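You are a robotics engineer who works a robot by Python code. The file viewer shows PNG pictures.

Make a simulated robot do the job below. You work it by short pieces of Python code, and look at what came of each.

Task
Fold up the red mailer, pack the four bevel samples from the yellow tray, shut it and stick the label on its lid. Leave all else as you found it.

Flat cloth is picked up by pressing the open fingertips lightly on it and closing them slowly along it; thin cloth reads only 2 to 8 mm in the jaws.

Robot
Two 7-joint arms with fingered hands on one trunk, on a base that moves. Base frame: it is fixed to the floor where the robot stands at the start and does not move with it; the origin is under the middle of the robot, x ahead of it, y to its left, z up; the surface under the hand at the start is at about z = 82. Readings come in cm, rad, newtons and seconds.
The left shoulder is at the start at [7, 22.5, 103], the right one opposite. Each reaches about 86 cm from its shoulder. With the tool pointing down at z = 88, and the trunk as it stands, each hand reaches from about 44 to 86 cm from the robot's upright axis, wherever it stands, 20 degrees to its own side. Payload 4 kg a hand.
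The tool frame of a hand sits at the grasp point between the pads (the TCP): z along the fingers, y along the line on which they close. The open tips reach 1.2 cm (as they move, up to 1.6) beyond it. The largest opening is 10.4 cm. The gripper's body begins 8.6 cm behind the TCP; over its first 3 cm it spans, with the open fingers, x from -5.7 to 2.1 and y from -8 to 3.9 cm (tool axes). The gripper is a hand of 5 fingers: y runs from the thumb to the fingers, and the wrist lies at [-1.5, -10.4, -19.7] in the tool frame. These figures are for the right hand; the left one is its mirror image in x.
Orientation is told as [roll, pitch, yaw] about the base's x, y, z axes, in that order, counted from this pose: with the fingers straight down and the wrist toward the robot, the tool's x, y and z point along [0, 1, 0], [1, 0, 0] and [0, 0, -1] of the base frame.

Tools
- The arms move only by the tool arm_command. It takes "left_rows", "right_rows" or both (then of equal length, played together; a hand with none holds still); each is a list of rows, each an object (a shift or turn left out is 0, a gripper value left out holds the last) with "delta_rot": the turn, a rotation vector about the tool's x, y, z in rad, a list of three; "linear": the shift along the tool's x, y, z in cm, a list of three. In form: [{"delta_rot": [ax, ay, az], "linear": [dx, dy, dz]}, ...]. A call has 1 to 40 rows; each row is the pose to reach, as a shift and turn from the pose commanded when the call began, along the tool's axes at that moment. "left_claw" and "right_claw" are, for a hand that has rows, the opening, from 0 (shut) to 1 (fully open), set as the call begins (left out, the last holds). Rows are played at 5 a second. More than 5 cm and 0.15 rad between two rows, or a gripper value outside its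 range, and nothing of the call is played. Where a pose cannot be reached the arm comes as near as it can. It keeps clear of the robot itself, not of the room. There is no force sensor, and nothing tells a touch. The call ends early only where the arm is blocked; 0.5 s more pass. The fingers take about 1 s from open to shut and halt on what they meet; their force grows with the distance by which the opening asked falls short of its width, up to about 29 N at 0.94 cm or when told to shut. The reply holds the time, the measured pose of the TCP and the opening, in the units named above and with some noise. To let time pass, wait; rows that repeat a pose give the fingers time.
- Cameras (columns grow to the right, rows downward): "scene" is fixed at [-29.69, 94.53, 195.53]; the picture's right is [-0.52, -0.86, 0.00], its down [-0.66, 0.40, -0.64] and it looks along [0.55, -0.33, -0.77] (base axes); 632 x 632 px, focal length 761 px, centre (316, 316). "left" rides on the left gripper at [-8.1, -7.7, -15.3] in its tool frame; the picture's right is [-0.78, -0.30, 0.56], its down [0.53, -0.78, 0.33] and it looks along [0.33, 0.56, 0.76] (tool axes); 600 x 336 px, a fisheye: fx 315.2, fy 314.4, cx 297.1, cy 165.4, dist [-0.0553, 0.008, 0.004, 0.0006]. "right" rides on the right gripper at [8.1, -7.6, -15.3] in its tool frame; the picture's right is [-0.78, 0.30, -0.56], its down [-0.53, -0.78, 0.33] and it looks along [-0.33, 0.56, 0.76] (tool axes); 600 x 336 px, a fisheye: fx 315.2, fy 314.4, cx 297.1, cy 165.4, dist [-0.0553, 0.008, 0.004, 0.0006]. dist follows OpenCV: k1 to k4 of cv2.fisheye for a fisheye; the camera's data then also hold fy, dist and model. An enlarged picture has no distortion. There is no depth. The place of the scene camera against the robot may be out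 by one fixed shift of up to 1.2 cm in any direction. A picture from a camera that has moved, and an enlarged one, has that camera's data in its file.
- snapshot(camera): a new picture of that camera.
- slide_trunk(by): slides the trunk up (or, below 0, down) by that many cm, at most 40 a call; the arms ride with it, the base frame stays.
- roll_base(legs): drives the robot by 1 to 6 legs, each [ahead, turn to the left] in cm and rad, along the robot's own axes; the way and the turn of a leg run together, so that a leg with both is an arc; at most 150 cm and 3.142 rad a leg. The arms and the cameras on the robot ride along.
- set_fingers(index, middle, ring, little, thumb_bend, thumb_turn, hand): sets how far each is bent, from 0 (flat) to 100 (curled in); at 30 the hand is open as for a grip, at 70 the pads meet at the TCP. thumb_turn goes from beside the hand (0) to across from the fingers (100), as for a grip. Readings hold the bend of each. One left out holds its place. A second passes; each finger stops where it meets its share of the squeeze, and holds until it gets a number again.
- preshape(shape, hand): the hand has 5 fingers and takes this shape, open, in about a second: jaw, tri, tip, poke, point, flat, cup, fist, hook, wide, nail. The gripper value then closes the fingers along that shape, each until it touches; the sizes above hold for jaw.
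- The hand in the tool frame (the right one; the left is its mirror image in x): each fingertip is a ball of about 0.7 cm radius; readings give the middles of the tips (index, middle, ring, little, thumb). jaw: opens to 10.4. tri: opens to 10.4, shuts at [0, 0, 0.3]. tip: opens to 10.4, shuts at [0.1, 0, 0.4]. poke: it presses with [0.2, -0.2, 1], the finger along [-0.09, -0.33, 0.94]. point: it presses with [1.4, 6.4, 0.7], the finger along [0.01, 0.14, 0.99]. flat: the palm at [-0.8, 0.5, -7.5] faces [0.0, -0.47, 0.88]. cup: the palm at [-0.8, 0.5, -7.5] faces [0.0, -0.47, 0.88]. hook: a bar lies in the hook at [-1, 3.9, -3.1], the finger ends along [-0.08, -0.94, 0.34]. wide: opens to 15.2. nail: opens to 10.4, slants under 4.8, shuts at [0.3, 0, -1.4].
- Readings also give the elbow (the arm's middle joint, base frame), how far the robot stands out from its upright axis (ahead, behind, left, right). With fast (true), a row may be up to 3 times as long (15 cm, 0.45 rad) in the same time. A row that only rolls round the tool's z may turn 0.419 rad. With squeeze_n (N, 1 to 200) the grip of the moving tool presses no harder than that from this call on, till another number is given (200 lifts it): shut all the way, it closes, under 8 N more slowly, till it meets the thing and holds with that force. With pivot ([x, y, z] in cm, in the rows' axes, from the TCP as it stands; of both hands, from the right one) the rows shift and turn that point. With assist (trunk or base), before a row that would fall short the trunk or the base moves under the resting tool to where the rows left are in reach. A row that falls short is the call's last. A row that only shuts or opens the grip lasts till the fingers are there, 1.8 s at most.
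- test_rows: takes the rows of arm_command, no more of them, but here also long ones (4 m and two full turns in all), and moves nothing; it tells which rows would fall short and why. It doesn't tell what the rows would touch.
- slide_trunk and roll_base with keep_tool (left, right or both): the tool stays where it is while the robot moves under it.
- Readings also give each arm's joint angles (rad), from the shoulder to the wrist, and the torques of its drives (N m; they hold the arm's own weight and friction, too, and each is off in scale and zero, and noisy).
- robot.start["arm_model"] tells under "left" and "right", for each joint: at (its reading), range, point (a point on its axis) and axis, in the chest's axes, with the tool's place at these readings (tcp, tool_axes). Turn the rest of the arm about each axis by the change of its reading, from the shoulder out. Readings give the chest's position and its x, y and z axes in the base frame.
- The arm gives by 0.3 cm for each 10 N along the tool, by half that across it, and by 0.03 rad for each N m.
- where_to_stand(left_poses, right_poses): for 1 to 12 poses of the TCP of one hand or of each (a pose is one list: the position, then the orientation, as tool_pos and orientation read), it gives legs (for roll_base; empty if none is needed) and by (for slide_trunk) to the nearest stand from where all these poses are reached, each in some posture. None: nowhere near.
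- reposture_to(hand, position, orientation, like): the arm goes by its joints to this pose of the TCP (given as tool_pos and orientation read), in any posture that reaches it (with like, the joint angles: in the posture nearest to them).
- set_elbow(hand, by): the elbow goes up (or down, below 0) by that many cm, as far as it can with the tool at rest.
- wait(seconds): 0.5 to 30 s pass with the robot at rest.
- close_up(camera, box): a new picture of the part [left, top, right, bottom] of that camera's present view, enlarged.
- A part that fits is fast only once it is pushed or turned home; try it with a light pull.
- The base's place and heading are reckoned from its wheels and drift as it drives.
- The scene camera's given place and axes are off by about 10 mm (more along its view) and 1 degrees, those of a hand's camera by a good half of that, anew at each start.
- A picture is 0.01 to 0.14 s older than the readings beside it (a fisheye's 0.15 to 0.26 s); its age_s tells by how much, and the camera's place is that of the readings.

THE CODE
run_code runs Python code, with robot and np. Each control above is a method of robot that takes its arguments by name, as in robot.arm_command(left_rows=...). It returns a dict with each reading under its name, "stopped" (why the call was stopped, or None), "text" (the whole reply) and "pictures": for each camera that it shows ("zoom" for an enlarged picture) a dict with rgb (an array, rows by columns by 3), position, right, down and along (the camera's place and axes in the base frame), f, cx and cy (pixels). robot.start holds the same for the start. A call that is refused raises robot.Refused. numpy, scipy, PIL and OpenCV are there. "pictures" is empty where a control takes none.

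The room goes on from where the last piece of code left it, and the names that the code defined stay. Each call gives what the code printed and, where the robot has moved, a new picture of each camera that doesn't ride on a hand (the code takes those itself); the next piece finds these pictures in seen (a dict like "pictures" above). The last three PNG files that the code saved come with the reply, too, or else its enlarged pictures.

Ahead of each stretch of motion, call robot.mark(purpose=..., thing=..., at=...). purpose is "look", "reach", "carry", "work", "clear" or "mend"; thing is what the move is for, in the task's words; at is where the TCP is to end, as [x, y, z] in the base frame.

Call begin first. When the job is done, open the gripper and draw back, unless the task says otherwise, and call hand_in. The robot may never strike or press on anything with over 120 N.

Request:
begin()

```text
The code runs in /workdir/runs/start0.
time_s: 0.0
left_tool_pos: [40.84, 45.45, 102.41]
left_orientation: [0.001, 0.0, -0.001]
left_opening: 10.35
left_shape: jaw
left_bend: [30.0, 30.0, 30.0, 30.0, 30.0, 97.0]
left_fingertips: [[-0.58, 5.8, 0.3], [1.15, 5.92, 0.38], [2.81, 6.0, 0.05], [4.33, 5.71, -1.92], [-0.02, -5.9, 0.2]]
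left_joint angles: [0.248, 1.464, 0.515, 1.965, 1.524, -1.712, 0.344]
left_joint torques: [6.09, 12.69, 5.65, -0.61, -0.21, 0.71, 0.06]
left_elbow: [9.53, 55.29, 101.14]
right_tool_pos: [49.96, 9.63, 104.24]
right_orientation: [0.0, -0.001, 0.0]
right_opening: 10.34
right_shape: jaw
right_bend: [30.0, 30.0, 30.0, 30.0, 30.0, 97.0]
right_fingertips: [[0.57, 5.81, 0.29], [-1.12, 5.88, 0.36], [-2.8, 5.9, -0.01], [-4.26, 5.68, -1.89], [-0.05, -5.89, 0.19]]
right_joint angles: [2.025, 0.052, -1.431, 1.513, -1.77, 1.688, -1.705]
right_joint torques: [15.71, 3.08, 6.02, -2.1, -0.81, -0.11, -0.02]
right_elbow: [36.4, -22.18, 117.86]
trunk travel left (down, up): [-52.5, 41.5]
robot x, y, heading: [-0.04, -0.08, 0.001]
stands out: [57.6, 27.0, 62.0, 30.8]
chest position: [-0.1, 0.05, 103.02]
chest axes: [[1.0, 0.0, -0.0001], [0.0, 1.0, -0.0002], [0.0001, 0.0002, 1.0]]
at 0 s; pictures: scene
```

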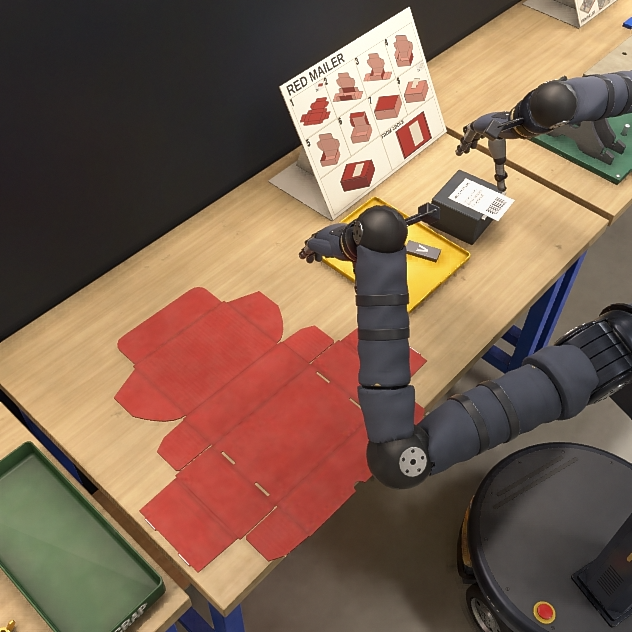

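```python
import numpy as np, cv2
from PIL import Image
print(robot.start.keys())
print(robot.start['text'])
print(robot.start['arm_model'])
p=robot.start['pictures']['scene']
print({k:v for k,v in p.items() if k!='rgb'})
r=robot.close_up(camera='scene',box=[270,0,460,225])
Image.fromarray(r['pictures']['zoom']['rgb']).save('a.png')
print({k:v for k,v in r['pictures']['zoom'].items() if k!='rgb'}, r['pictures']['zoom']['rgb'].shape)
r=robot.snapshot(camera='left'); Image.fromarray(r['pictures']['left']['rgb']).save('b.png')
print({k:v for k,v in r['pictures']['left'].items() if k!='rgb'})
r=robot.snapshot(camera='right'); Image.fromarray(r['pictures']['right']['rgb']).save('c.png')
```

```text
dict_keys(['stopped', 'text', 'time_s', 'left_tool_pos', 'left_orientation', 'left_opening', 'left_shape', 'left_bend', 'left_fingertips', 'left_joint angles', 'left_joint torques', 'left_elbow', 'right_tool_pos', 'right_orientation', 'right_opening', 'right_shape', 'right_bend', 'right_fingertips', 'right_joint angles', 'right_joint torques', 'right_elbow', 'trunk travel left (down, up)', 'robot x, y, heading', 'stands out', 'chest position', 'chest axes', 'pictures', 'arm_model'])
time_s: 0.0
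left_tool_pos: [40.84, 45.45, 102.41]
left_orientation: [0.001, 0.0, -0.001]
left_opening: 10.35
left_shape: jaw
left_bend: [30.0, 30.0, 30.0, 30.0, 30.0, 97.0]
left_fingertips: [[-0.58, 5.8, 0.3], [1.15, 5.92, 0.38], [2.81, 6.0, 0.05], [4.33, 5.71, -1.92], [-0.02, -5.9, 0.2]]
left_joint angles: [0.248, 1.464, 0.515, 1.965, 1.524, -1.712, 0.344]
left_joint torques: [6.09, 12.69, 5.65, -0.61, -0.21, 0.71, 0.06]
left_elbow: [9.53, 55.29, 101.14]
right_tool_pos: [49.96, 9.63, 104.24]
right_orientation: [0.0, -0.001, 0.0]
right_opening: 10.34
right_shape: jaw
right_bend: [30.0, 30.0, 30.0, 30.0, 30.0, 97.0]
right_fingertips: [[0.57, 5.81, 0.29], [-1.12, 5.88, 0.36], [-2.8, 5.9, -0.01], [-4.26, 5.68, -1.89], [-0.05, -5.89, 0.19]]
right_joint angles: [2.025, 0.052, -1.431, 1.513, -1.77, 1.688, -1.705]
right_joint torques: [15.71, 3.08, 6.02, -2.1, -0.81, -0.11, -0.02]
right_elbow: [36.4, -22.18, 117.86]
trunk travel left (down, up): [-52.5, 41.5]
robot x, y, heading: [-0.04, -0.08, 0.001]
stands out: [57.6, 27.0, 62.0, 30.8]
chest position: [-0.1, 0.05, 103.02]
chest axes: [[1.0, 0.0, -0.0001], [0.0, 1.0, -0.0002], [0.0001, 0.0002, 1.0]]
{'left': {'at': [0.24714, 1.46451, 0.51417, 1.96524, 1.5235, -1.71287, 0.34418], 'range': [[-1.15192, 2.96706], [-0.40143, 2.56563], [-2.56563, 2.56563], [0.03491, 2.51327], [-2.86234, 2.86234], [-2.00713, 2.00713], [-3.00197, 3.00197]], 'point': [[6.99, 15.48, 0.01], [6.99, 22.48, 0.01], [7.24, 32.32, -1.0], [9.29, 55.39, -2.0], [16.43, 53.95, 5.03], [30.32, 46.91, 19.23], [33.63, 46.91, 14.84]], 'axis': [[0.0, -1.0, -0.0002], [0.9696, -0.0001, 0.2447], [-0.026, -0.9944, 0.1026], [0.6887, -0.0922, -0.7191], [-0.6589, 0.3342, -0.6739], [-0.2695, -0.9413, -0.2033], [-0.6019, -0.0001, 0.7985]], 'slides': [False, False, False, False, False, False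, False], 'tcp': [40.77, 45.41, -0.49], 'tool_axes': [[0.0001, 1.0, 0.0002], [1.0, -0.0001, 0.0002], [0.0002, 0.0002, -1.0]]}, 'right': {'at': [2.02476, 0.05166, -1.43082, 1.51233, -1.77064, 1.68756, -1.70571], 'range': [[-1.15192, 2.96706], [-0.40143, 2.56563], [-2.56563, 2.56563], [0.03491, 2.51327], [-2.86234, 2.86234], [-2.00713, 2.00713], [-3.00197, 3.00197]], 'point': [[6.99, -15.52, 0.0], [6.99, -22.52, 0.0], [15.87, -23.04, 4.34], [36.57, -22.26, 14.75], [38.74, -12.71, 17.33], [39.52, 8.03, 20.98], [42.83, 8.03, 16.59]], 'axis': [[0.0, -1.0, -0.0002], [0.4386, 0.0002, -0.8987], [0.8975, -0.0518, 0.438], [-0.4408, -0.1395, 0.8867], [0.0373, 0.9841, 0.1734], [-0.7915, 0.135, -0.5961], [0.6016, -0.0004, -0.7988]], 'slides': [False, False, False, False, False, False, False], 'tcp': [49.96, 9.53, 1.26], 'tool_axes': [[0.0006, 1.0, 0.0], [1.0, -0.0006, -0.0003], [-0.0003, 0.0, -1.0]]}}
{'position': array([-29.69,  94.53, 195.53]), 'right': array([-0.5172, -0.8559,  0.    ]), 'down': array([-0.6598,  0.3987, -0.6369]), 'along': array([ 0.5451, -0.3294, -0.7709]), 'f': 761.2, 'cx': 316.0, 'cy': 316.0, 'age_s': 0.021}
{'position': array([-29.69,  94.53, 195.53]), 'right': array([-0.5172, -0.8559,  0.    ]), 'down': array([-0.6598,  0.3987, -0.6369]), 'along': array([ 0.5451, -0.3294, -0.7709]), 'f': 2138.0, 'cx': 178.4, 'cy': 887.6, 'age_s': 0.021} (632, 632, 3)
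{'position': array([ 33.07,  37.27, 117.65]), 'right': array([-0.2973, -0.7769, -0.5551]), 'down': array([-0.7772,  0.5346, -0.3319]), 'along': array([ 0.5546,  0.3327, -0.7627]), 'f': 315.2, 'cx': 297.1, 'cy': 165.4, 'fy': 314.4, 'dist': array([-0.0553,  0.008 ,  0.004 ,  0.0006]), 'model': 'fisheye', 'age_s': 0.224}
at 0 s; pictures: a.png, b.png, c.png
```

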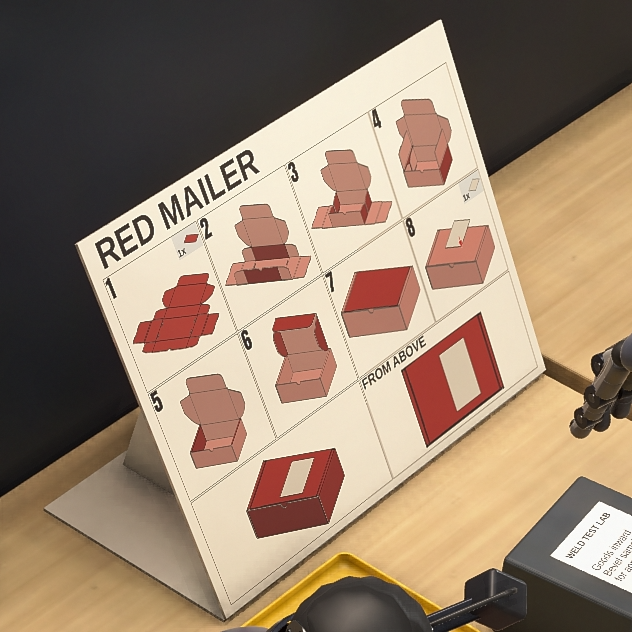

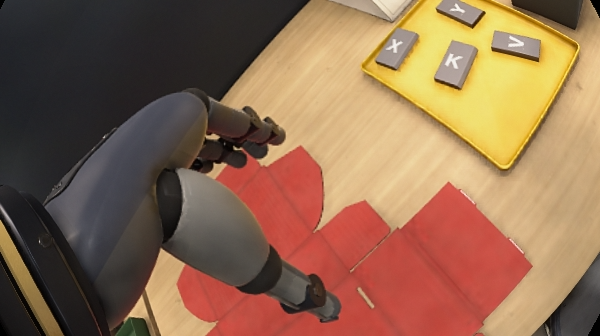

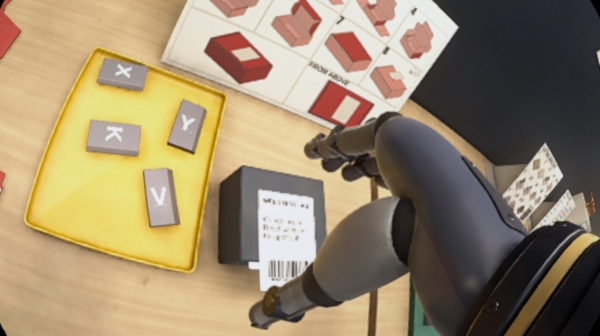

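```python
def zoom(cam,box,name=None):
    r=robot.close_up(camera=cam,box=box)
    p=r['pictures']['zoom']
    if name: Image.fromarray(p['rgb']).save(name)
    return p
z1=zoom('scene',[285,55,390,160],'a.png')
z2=zoom('scene',[345,15,450,120],'b.png')
z3=zoom('scene',[310,100,420,210],'c.png')
```

```text
at 0 s; pictures: a.png, b.png, c.png
```

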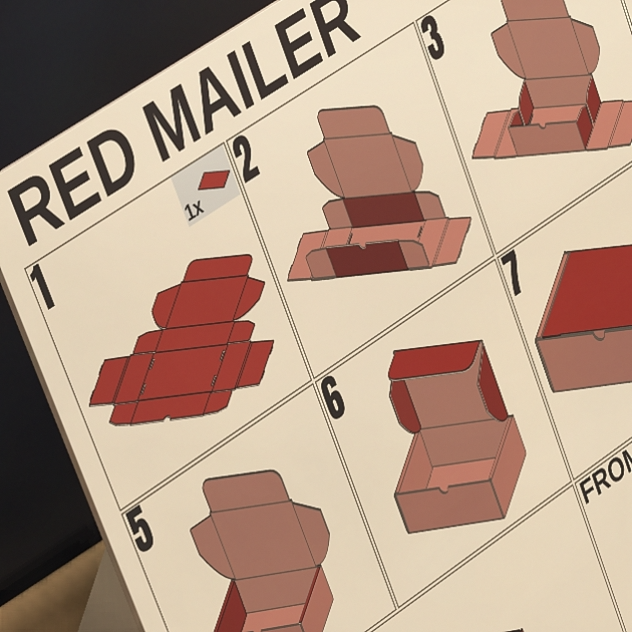

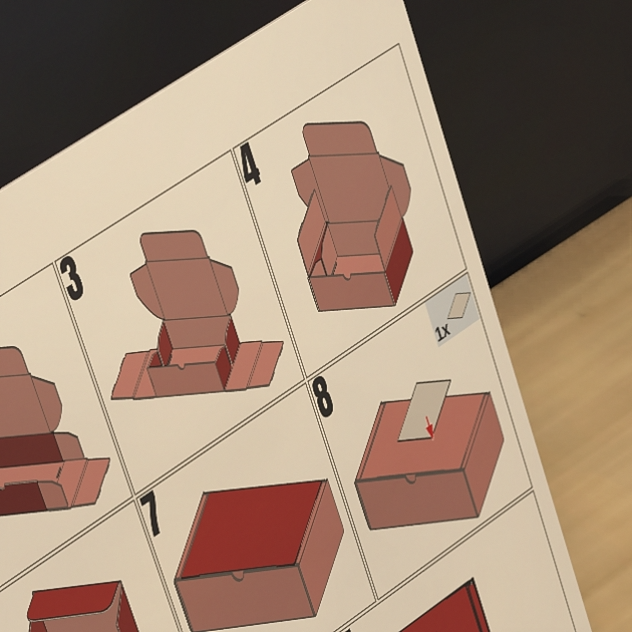

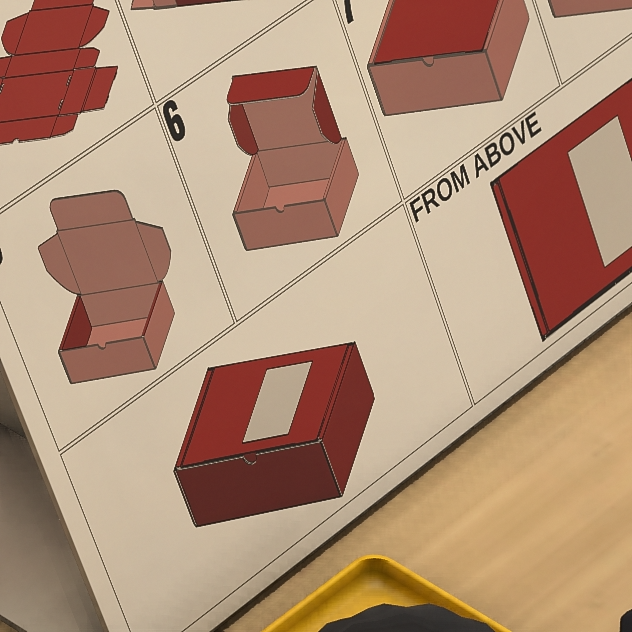

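```python
zA=zoom('scene',[100,260,440,600],'a.png')
zB=zoom('scene',[120,400,320,600],'b.png')
zC=zoom('scene',[400,140,540,280],'c.png')
```

```text
at 0 s; pictures: a.png, b.png, c.png
```

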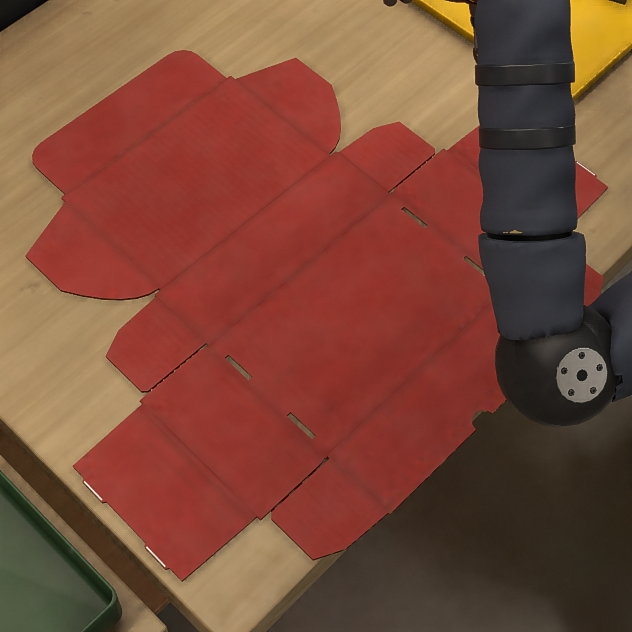

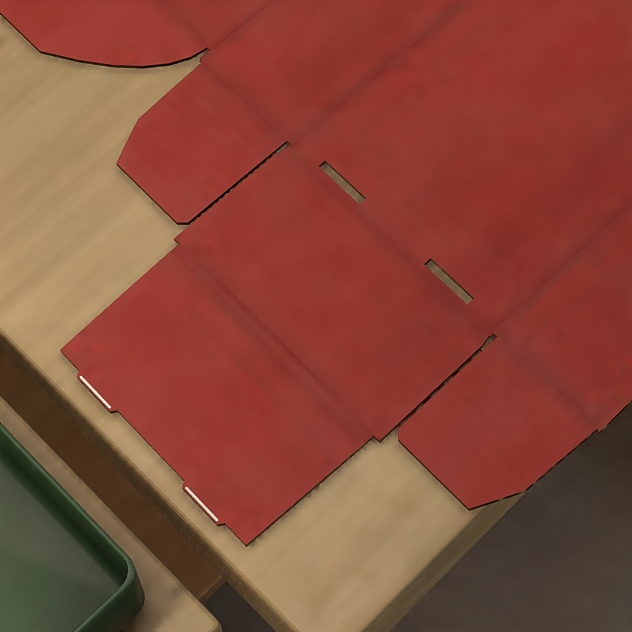

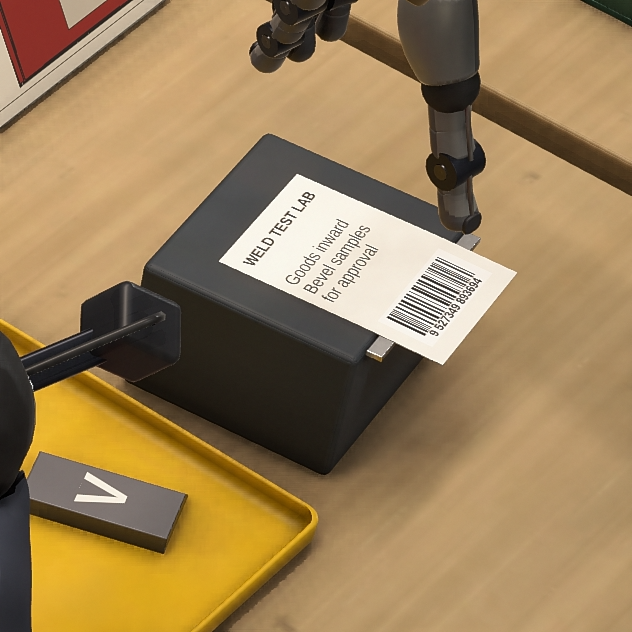

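```python
def ray(p,u,v):
    x=(u-p['cx'])/p['f']; y=(v-p['cy'])/p.get('fy',p['f'])
    if p.get('model')=='fisheye':
        k=p['dist']; td=np.hypot(x,y); t=td
        for _ in range(20):
            t=t-(t*(1+k[0]*t**2+k[1]*t**4+k[2]*t**6+k[3]*t**8)-td)/(1+3*k[0]*t**2+5*k[1]*t**4+7*k[2]*t**6+9*k[3]*t**8)
        s=np.sin(t)/max(td,1e-9)
        d=p['right']*x*s+p['down']*y*s+p['along']*np.cos(t)
    else:
        d=p['right']*x+p['down']*y+p['along']
    return d/np.linalg.norm(d)
def bp(p,u,v,z=82.2):
    d=ray(p,u,v); o=np.array(p['position']); return o+d*(z-o[2])/d[2]
def proj(p,X):
    X=np.atleast_2d(X)-p['position']
    x=X@p['right'];y=X@p['down'];z=X@p['along']
    if p.get('model')=='fisheye':
        k=p['dist']; r=np.hypot(x,y); t=np.arctan2(r,z); td=t*(1+k[0]*t**2+k[1]*t**4+k[2]*t**6+k[3]*t**8)
        return np.c_[p['cx']+p['f']*td*x/r,p['cy']+p['fy']*td*y/r]
    return np.c_[p['cx']+p['f']*x/z,p['cy']+p['f']*y/z]
def ortho(p,x0,x1,y0,y1,z=82.2,s=10,grid=True):
    # up = +x, left = +y
    H=int((x1-x0)*s);W=int((y1-y0)*s)
    ii,jj=np.mgrid[0:H,0:W]
    P=np.c_[(x1-ii/s).ravel(),(y1-jj/s).ravel(),np.full(H*W,z)]
    uv=proj(p,P).astype(np.float32)
    im=cv2.remap(p['rgb'],uv[:,0].reshape(H,W),uv[:,1].reshape(H,W),cv2.INTER_CUBIC)
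    im=np.ascontiguousarray(im)
    if grid:
        for x in np.arange(np.ceil(x0/5)*5,x1,5):
            i=int((x1-x)*s); cv2.line(im,(0,i),(8,i),(0,255,255),1); cv2.putText(im,str(int(x)),(10,i+4),0,0.4,(0,255,255),1)
            for y in np.arange(np.ceil(y0/5)*5,y1,5):
                cv2.circle(im,(int((y1-y)*s),i),1,(0,255,255),-1)
        for y in np.arange(np.ceil(y0/5)*5,y1,5):
            j=int((y1-y)*s); cv2.putText(im,str(int(y)),(j-8,12),0,0.4,(0,255,255),1)
    return im
np.set_printoptions(precision=2,suppress=True,linewidth=150)
S0=robot.start['pictures']['scene']
Image.fromarray(ortho(S0,15,95,-15,105,s=9)).save('a.png')
Image.fromarray(ortho(zA,20,85,25,100,s=14)).save('b.png')
L0=robot.snapshot(camera='left')['pictures']['left']
R0=robot.snapshot(camera='right')['pictures']['right']
Image.fromarray(ortho(L0,15,95,-15,105,s=9)).save('c.png')
```

```text
at 0 s; pictures: a.png, b.png, c.png
```

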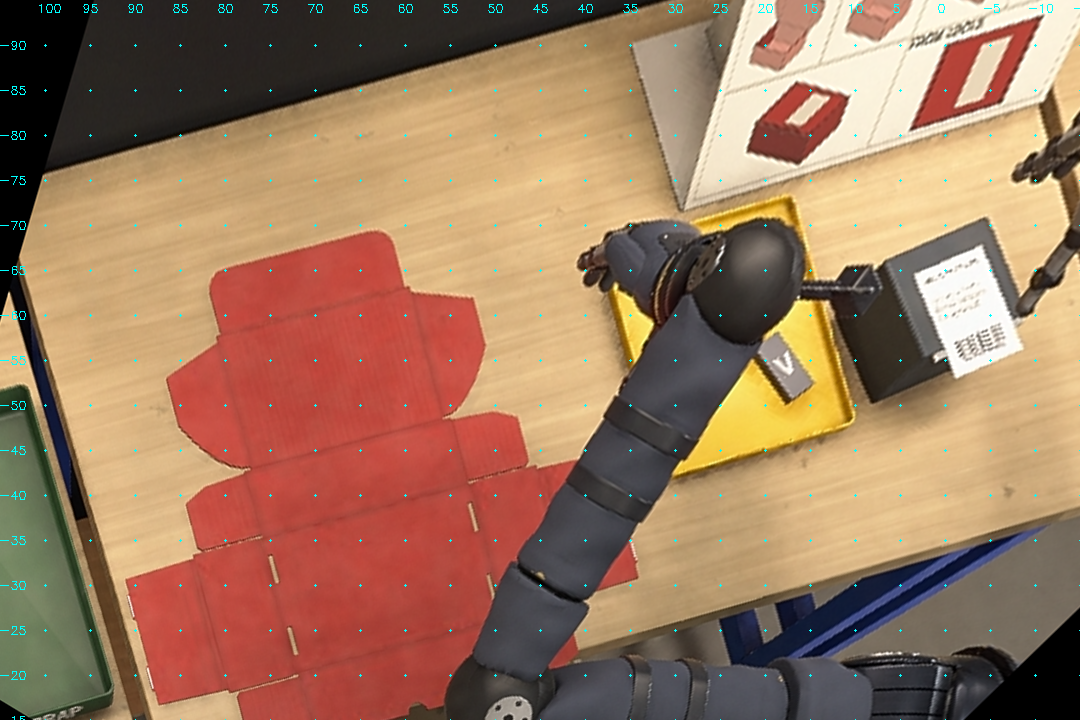

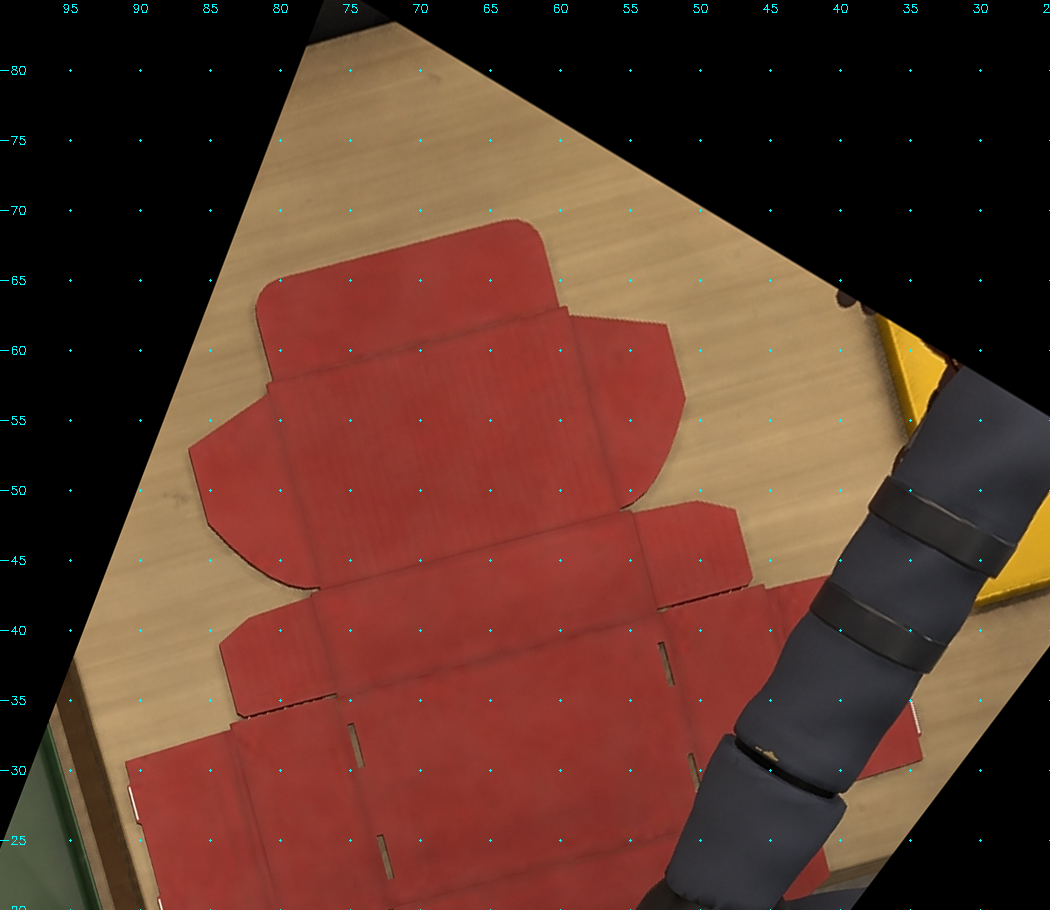

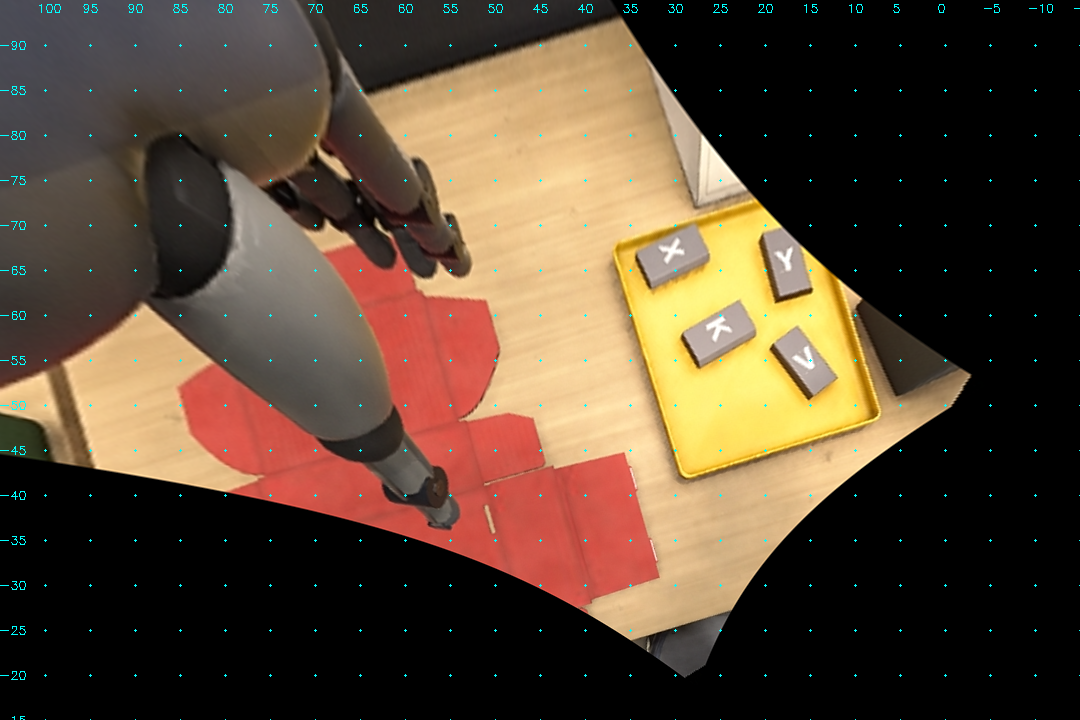

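```python
zl1=zoom('left',[380,160,556,336],'a.png')
zl2=zoom('left',[240,120,420,300],'b.png')
zl3=zoom('left',[450,180,530,260],'c.png')
print({k:v for k,v in zl1.items() if k!='rgb'}, zl1['rgb'].shape)
```

```text
{'position': array([ 33.07,  37.27, 117.65]), 'right': array([-0.3 , -0.78, -0.56]), 'down': array([-0.78,  0.53, -0.33]), 'along': array([ 0.55,  0.33, -0.76]), 'f': 536.3, 'cx': -145.1, 'cy': 60.1, 'age_s': 0.224} (600, 600, 3)
at 0 s; pictures: a.png, b.png, c.png
```

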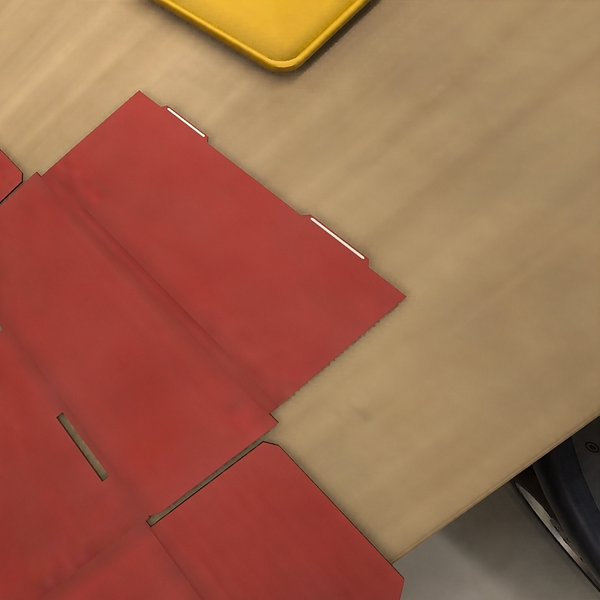

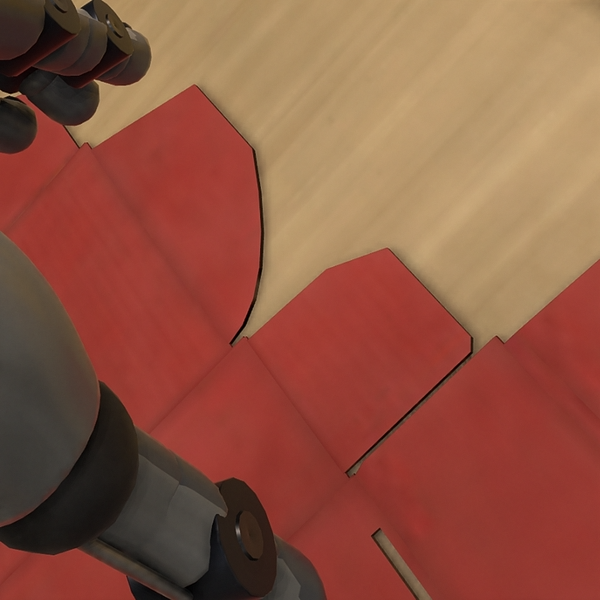

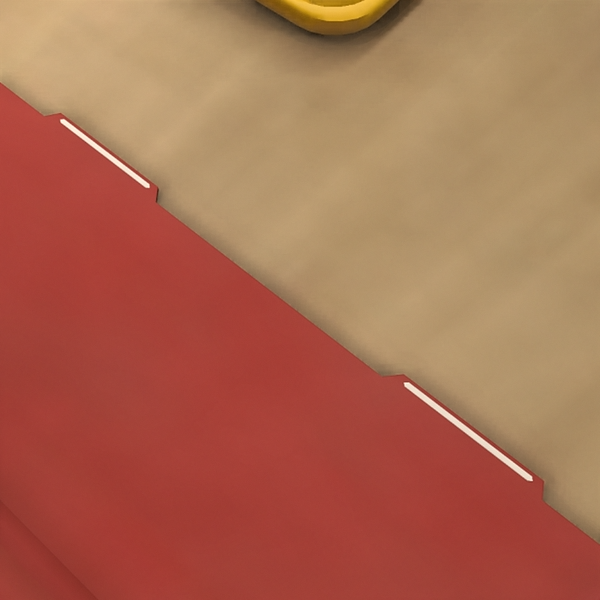

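```python
from scipy.spatial.transform import Rotation as Rot
R00=np.array([[0,1,0],[1,0,0],[0,0,-1.]]).T  # columns tool x,y,z
def rpy2R(o): return Rot.from_euler('xyz',o).as_matrix()@R00
def R2rpy(R): return Rot.from_matrix(R@R00.T).as_euler('xyz')
st=robot.start
def tips(st,h):
    R=rpy2R(st[h+'_orientation']); return np.array(st[h+'_tool_pos'])+np.array(st[h+'_fingertips'])@R.T
def overlay(p,X,rad=0.7,col=(0,255,0)):
    im=p['rgb'].copy()
    uv=proj(p,X)
    for (u,v),x in zip(uv,np.atleast_2d(X)):
        d=(x-p['position'])@p['along']
        if d>0 and abs(u)<5000 and abs(v)<5000:
            cv2.circle(im,(int(u*8),int(v*8)),int(8*rad*p['f']/d),col,1,cv2.LINE_AA,3)
    return im
zt1=zoom('scene',[285,215,355,285]); zt2=zoom('scene',[440,110,530,200])
Image.fromarray(np.hstack([overlay(zt1,tips(st,'left')),overlay(zt2,tips(st,'right'))])).save('a.png')
zt3=zoom('left',[180,90,300,210]); zt4=zoom('left',[260,236,360,336])
Image.fromarray(np.hstack([overlay(zt3,tips(st,'left')),overlay(zt4,tips(st,'left'))])).save('b.png')
zt5=zoom('right',[280,100,400,220]); zt6=zoom('right',[230,236,330,336])
Image.fromarray(np.hstack([overlay(zt5,tips(st,'right')),overlay(zt6,tips(st,'right'))])).save('c.png')
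print(proj(zt1,tips(st,'left')),proj(zt2,tips(st,'right')))
print(proj(zt3,tips(st,'left')),proj(zt4,tips(st,'left')))
print(proj(zt5,tips(st,'right')),proj(zt6,tips(st,'right')))
```

```text
[[440.15 348.09]
 [358.81 381.14]
 [281.22 399.17]
 [218.81 365.39]
 [758.67 756.95]] [[160.85 278.24]
 [208.02 258.65]
 [258.27 227.27]
 [317.13 157.82]
 [460.89 511.44]]
[[ 499.14  290.58]
 [ 415.72  348.49]
 [ 323.23  394.24]
 [ 163.    420.55]
 [ 742.79 1132.69]] [[ 137.22 -437.49]
 [  50.8  -377.5 ]
 [ -45.01 -330.11]
 [-210.99 -302.85]
 [ 389.61  434.85]]
[[ 159.35  232.87]
 [ 242.43  293.04]
 [ 339.07  342.87]
 [ 495.99  366.1 ]
 [ -89.86 1094.75]] [[ 472.75 -441.01]
 [ 557.05 -379.96]
 [ 655.1  -329.41]
 [ 814.3  -305.83]
 [ 219.91  433.43]]
at 0 s; pictures: a.png, b.png, c.png
```

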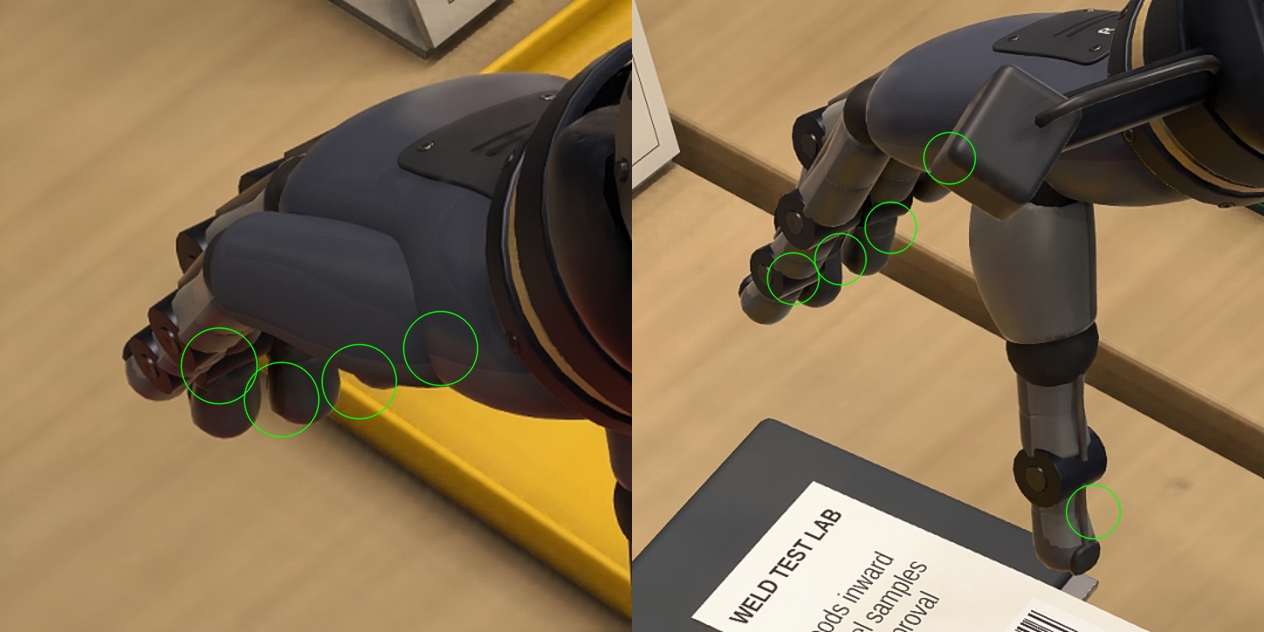

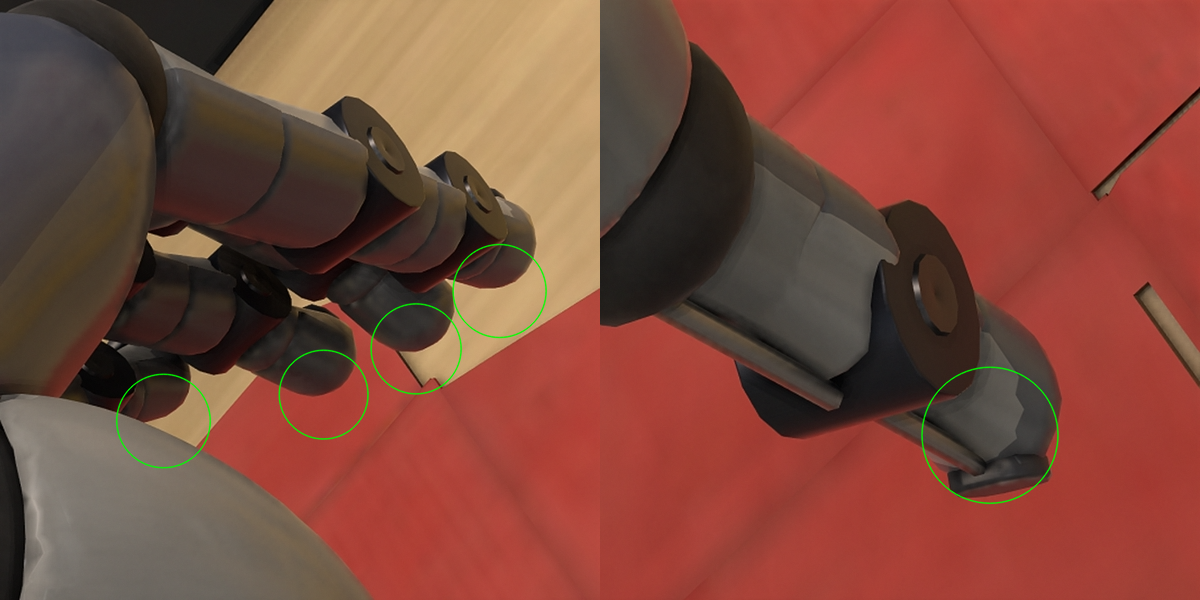

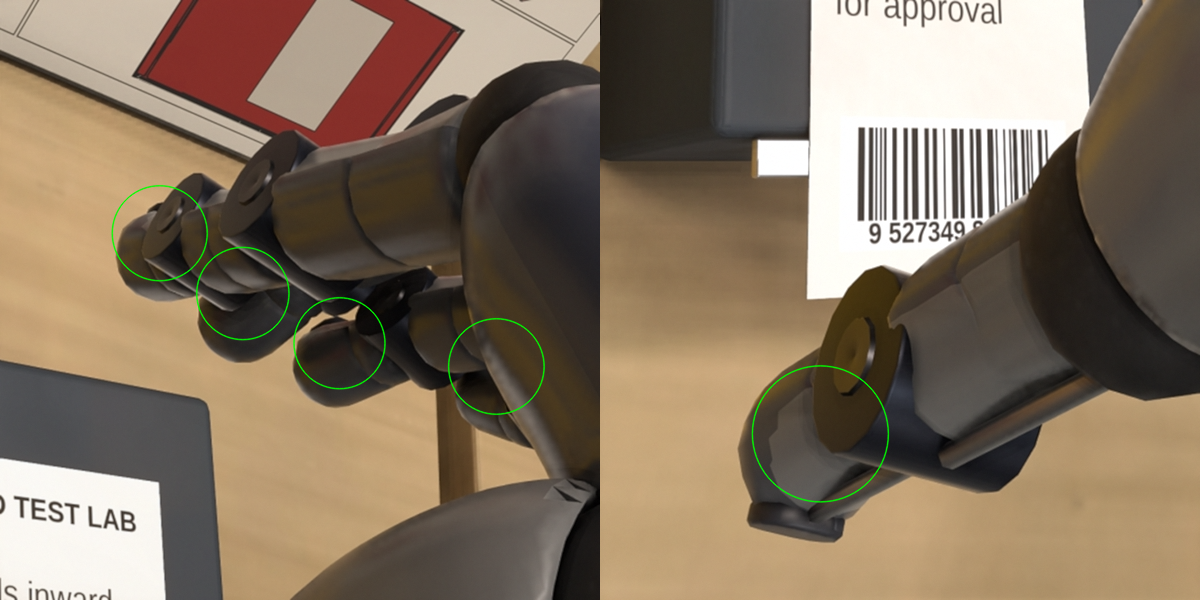

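```python
zD=zoom('scene',[190,270,350,430],'a.png')
zE=zoom('scene',[330,180,520,370],'b.png')
zr1=zoom('right',[10,30,260,280]); zl4=zoom('left',[350,0,590,200])
print(zr1['rgb'].shape,zl4['rgb'].shape)
Image.fromarray(np.hstack([zr1['rgb'],zl4['rgb']])).save('c.png')
```

```text
(600, 600, 3) (600, 600, 3)
at 0 s; pictures: a.png, b.png, c.png
```

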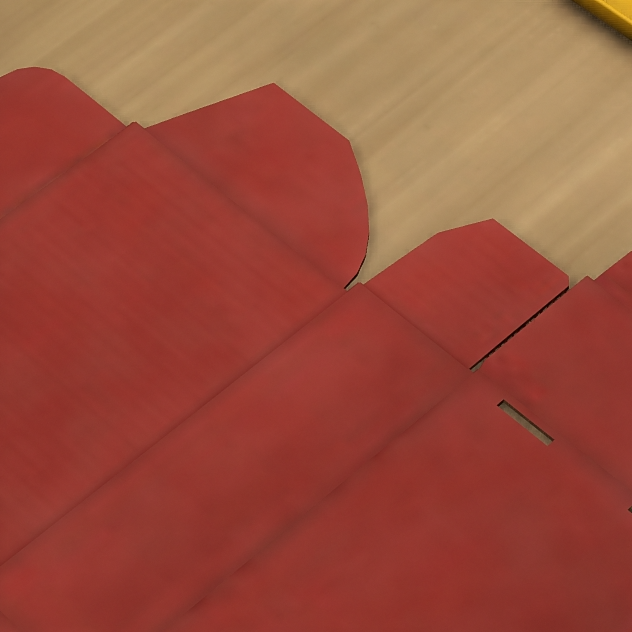

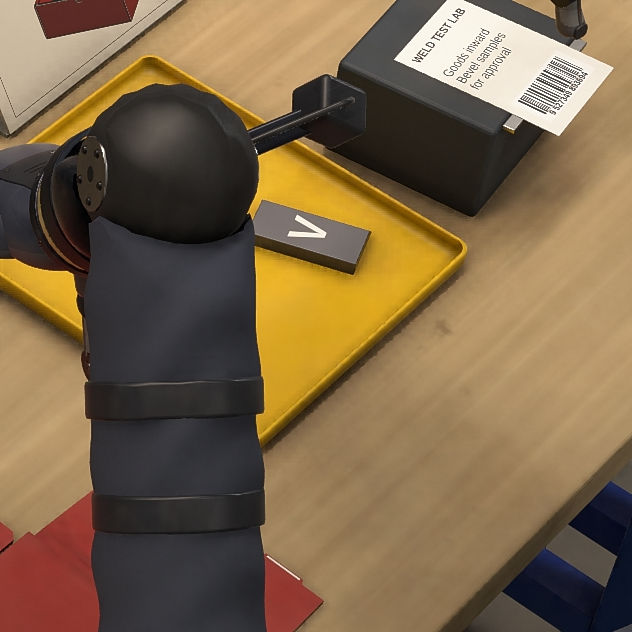

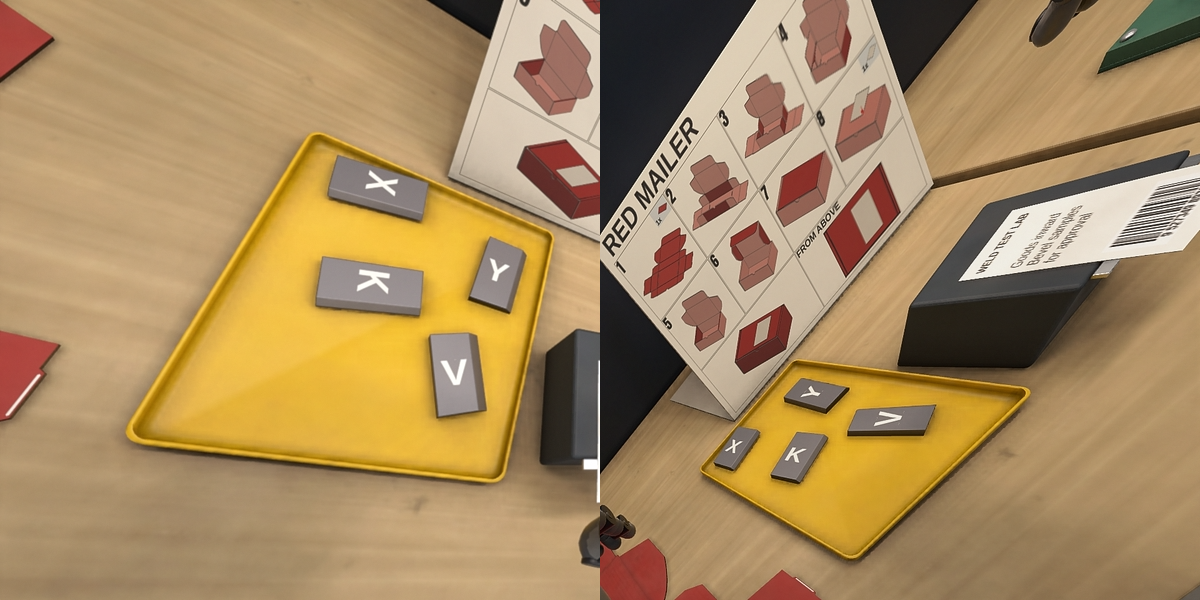

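```python
from scipy.optimize import least_squares
CAL={'scene':np.zeros(6),'left':np.zeros(6),'right':np.zeros(6)}
def corr(p,c):
    # c: shift (camera axes), rotvec (camera axes)
    M=np.c_[p['right'],p['down'],p['along']]
    U,_,Vt=np.linalg.svd(M); M=U@Vt
    M2=M@Rot.from_rotvec(c[3:]).as_matrix()
    q=dict(p); q['position']=np.array(p['position'])+M@c[:3]; q['right'],q['down'],q['along']=M2.T
    return q
camof={}
for p_ in [zA,zB,zC,zD,zE,zt1,zt2]: camof[id(p_)]='scene'
for p_ in [zl1,zl2,zl3,zl4,zt3,zt4]: camof[id(p_)]='left'
for p_ in [zr1,zt5,zt6]: camof[id(p_)]='right'
tl=tips(st,'left'); tr=tips(st,'right')
known=[(zt1,tl[3],152,372),(zt1,tl[2],225,405),(zt1,tl[1],303,390),(zt2,tr[0],132,300),(zt2,tr[1],185,283),(zt2,tr[2],234,250),(zt2,tr[4],430,543),
(zt3,tl[0],492,245),(zt3,tl[1],410,308),(zt3,tl[2],312,353),(zt3,tl[3],147,378),(zt4,tl[4],395,395),
(zt5,tr[0],160,258),(zt5,tr[1],243,318),(zt5,tr[2],336,364),(zt6,tr[4],203,455)]
free={'lf1':[(zD,274,83),(zl2,195,84),(zr1,53,39)],'lf2':[(zD,349,140),(zl2,254,149)],'lid':[(zD,135,122),(zl2,88,143)],
'bw':[(zD,361,283),(zl2,246,337)],'e1':[(zD,439,233),(zl2,328,269)],'e2':[(zD,493,219),(zl2,387,248)],'e3':[(zD,569,277),(zl2,472,338)],
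'ow':[(zD,587,276),(zl2,498,336),(zl1,38,173)],'iwf':[(zE,323,601),(zl1,406,297)],'iwb':[(zl1,139,91),(zr1,60,344),(zl4,181,570)],
'knot':[(zE,443,327),(zr1,415,509),(zl4,409,463)],'labTL':[(zC,219,261),(zl4,359,281)],'labBL':[(zC,443,365),(zt6,207,299)],'labTR':[(zC,298,174),(zl4,419,207),(zt5,159,482)],
'V':[(zC,127,497),(zr1,455,386),(zl4,301,418)],'base':[(zD,472,369),(zl2,348,474)],'slot':[(zD,503,401),(zl2,378,529)]}
def tri(obs):
    A=np.zeros((3,3));b=np.zeros(3)
    for p,u,v in obs:
        d=ray(p,u,v);M=np.eye(3)-np.outer(d,d);A+=M;b+=M@p['position']
    return np.linalg.solve(A,b)
names=list(free)
x0=np.r_[np.zeros(18),np.concatenate([tri(free[n]) for n in names])]
def res(x):
    C={'scene':x[:6],'left':x[6:12],'right':x[12:18]}
    r=[x[:3]/1.0,x[3:6]/0.017,x[6:9]/0.5,x[9:12]/0.01,x[12:15]/0.5,x[15:18]/0.01]
    for p,X,u,v in known:
        q=corr(p,C[camof[id(p)]]); d=np.linalg.norm(X-q['position'])
        r.append((proj(q,X)[0]-[u,v])/(0.1*p['f']/d))
    for i,n in enumerate(names):
        X=x[18+3*i:21+3*i]
        for p,u,v in free[n]:
            q=corr(p,C[camof[id(p)]]); r.append((proj(q,X)[0]-[u,v])/(4 if n in('knot','V') else 1.5))
    return np.concatenate(r)
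s=least_squares(res,x0)
np.set_printoptions(precision=3)
print(s.x[:18].reshape(3,6),np.sqrt(np.mean(s.fun**2)))
for i,n in enumerate(names): print(n,s.x[18+3*i:21+3*i])
print(s.fun.round(1))
CAL={'scene':s.x[:6],'left':s.x[6:12],'right':s.x[12:18]}
```

```text
[[ 0.266 -0.413  0.659 -0.002  0.008 -0.021]
 [ 0.14   0.635  0.436  0.001 -0.004 -0.001]
 [ 0.272 -0.399 -0.2   -0.003 -0.011 -0.007]] 0.43929762868912214
lf1 [60.914 51.232 82.173]
lf2 [55.764 49.755 82.128]
lid [62.102 58.349 82.008]
bw [47.791 53.513 82.104]
e1 [48.557 48.818 82.159]
e2 [48.018 46.135 82.176]
e3 [43.205 44.767 82.129]
ow [42.872 43.914 81.987]
iwf [30.667 32.289 82.027]
iwb [44.299 36.204 82.261]
knot [43.419 14.134 82.238]
labTL [58.653  7.812 89.384]
labBL [48.03   3.355 89.513]
labTR [61.135  1.391 90.069]
V [52.463 16.58  83.77 ]
base [40.82  51.478 82.127]
slot [38.583 51.169 82.136]
[ 0.3 -0.4  0.7 -0.1  0.5 -1.2  0.3  1.3  0.9  0.1 -0.4 -0.1  0.5 -0.8 -0.4 -0.3 -1.1 -0.7  1.4 -0.3 -0.6  0.  -0.5 -0.3  0.9  0.2 -0.6 -0.3 -0.
  0.5  0.1 -0.3  0.2  0.3 -0.2 -0.   0.4  0.3  0.6  0.2 -1.1  0.2 -0.3 -0.3 -0.4 -0.4  0.1  0.2  0.7 -0.3  0.   0.1  0.1  0.   0.  -0.2  0.4  0.6
 -0.4 -0.5  0.2  0.6 -0.4 -0.6 -0.1 -0.1  0.1  0.1 -0.1 -0.1  0.1  0.1 -0.2 -0.2  0.2  0.2 -0.2 -0.1  0.1  0.1  0.4  0.3 -0.1  0.1 -0.3 -0.5 -0.1
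  0.   0.1 -0.  -0.3  0.  -0.   0.1  0.4 -0.2  0.1  0.9 -0.4 -0.5  0.1 -1.4 -0.3 -0.3  0.6  0.5 -0.7  0.1  0.2  0.3  0.7 -0.5 -0.5  0.1 -0.2  0.
 -0.1  0.1 -0.  -0.4  0.5 -0.1  0.   0.  -0.  -0.  -0.5 -0.3  0.4  0.2]
at 0 s; pictures: none, as the robot has not moved
```

```python
def C(p,cam): return corr(p,CAL[cam])
def snap(cam): return C(robot.snapshot(camera=cam)['pictures'][cam],cam)
def zoomc(cam,box,name=None): return C(zoom(cam,box,name),cam)
cA=C(zA,'scene');cB=C(zB,'scene');cD=C(zD,'scene')
zF=zoomc('scene',[230,420,410,600]); zG=zoomc('scene',[100,280,260,440])
pts={'baseBL':bp(cB,288,143,82.15),'baseFL':bp(cB,494,337,82.15),'baseBR':bp(cD,476,368,82.15),'iwLb':bp(cB,61,350,82.15),'iwLf':bp(cB,246,545,82.15),'iwRf':bp(C(zE,'scene'),323,601,82.15)}
for k,v in pts.items(): print(k,v)
d=pts['iwRf']-pts['iwLf']; print(np.degrees(np.arctan2(d[0],-d[1])),np.linalg.norm(d))
d=pts['baseBR']-pts['baseBL']; print(np.degrees(np.arctan2(d[0],-d[1])),np.linalg.norm(d))
def orthoF(p,O,th,u0,u1,v0,v1,z=82.15,s=20,step=5):
    # frame: v ahead (heading th), u to the right
    ev=np.array([np.cos(th),np.sin(th),0]);eu=np.array([np.sin(th),-np.cos(th),0])
    H=int((v1-v0)*s);W=int((u1-u0)*s)
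    ii,jj=np.mgrid[0:H,0:W]
    P=np.array([O[0],O[1],z])+np.outer((v1-ii/s).ravel(),ev)+np.outer((u0+jj/s).ravel(),eu)
    uv=proj(p,P).astype(np.float32)
    im=np.ascontiguousarray(cv2.remap(p['rgb'],uv[:,0].reshape(H,W),uv[:,1].reshape(H,W),cv2.INTER_CUBIC))
    for v in np.arange(np.ceil(v0/step)*step,v1,step):
        i=int((v1-v)*s); cv2.putText(im,'%g'%v,(2,i+4),0,0.4,(0,255,255),1)
        for u in np.arange(np.ceil(u0/step)*step,u1,step): cv2.circle(im,(int((u-u0)*s),i),1,(0,255,255),-1)
    for u in np.arange(np.ceil(u0/step)*step,u1,step): cv2.putText(im,'%g'%u,(int((u-u0)*s)-8,12),0,0.4,(0,255,255),1)
    return im
th0=np.arctan2(d[0],-d[1]); O0=(pts['baseBR']+pts['baseFL'])/2
print(O0,np.degrees(th0))
Image.fromarray(orthoF(cA,O0,th0,-32,32,-20,42,s=18)).save('a.png')
Image.fromarray(orthoF(C(S0,'scene'),O0,th0,-50,90,-50,60,s=8,step=10)).save('b.png')
Image.fromarray(orthoF(C(L0,'left'),O0,th0,0,60,-20,40,s=18)).save('c.png')
```

```text
baseBL [34.352 74.416 82.15 ]
baseFL [19.121 70.236 82.15 ]
baseBR [40.764 51.297 82.15 ]
iwLb [29.34  89.339 82.15 ]
iwLf [15.687 85.531 82.15 ]
iwRf [30.598 32.346 82.15 ]
15.66126478567079 55.23603965723093
15.502396032273758 23.992212103745292
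[29.942 60.767 82.15 ] 15.502396032273758
at 0 s; pictures: a.png, b.png, c.png
```

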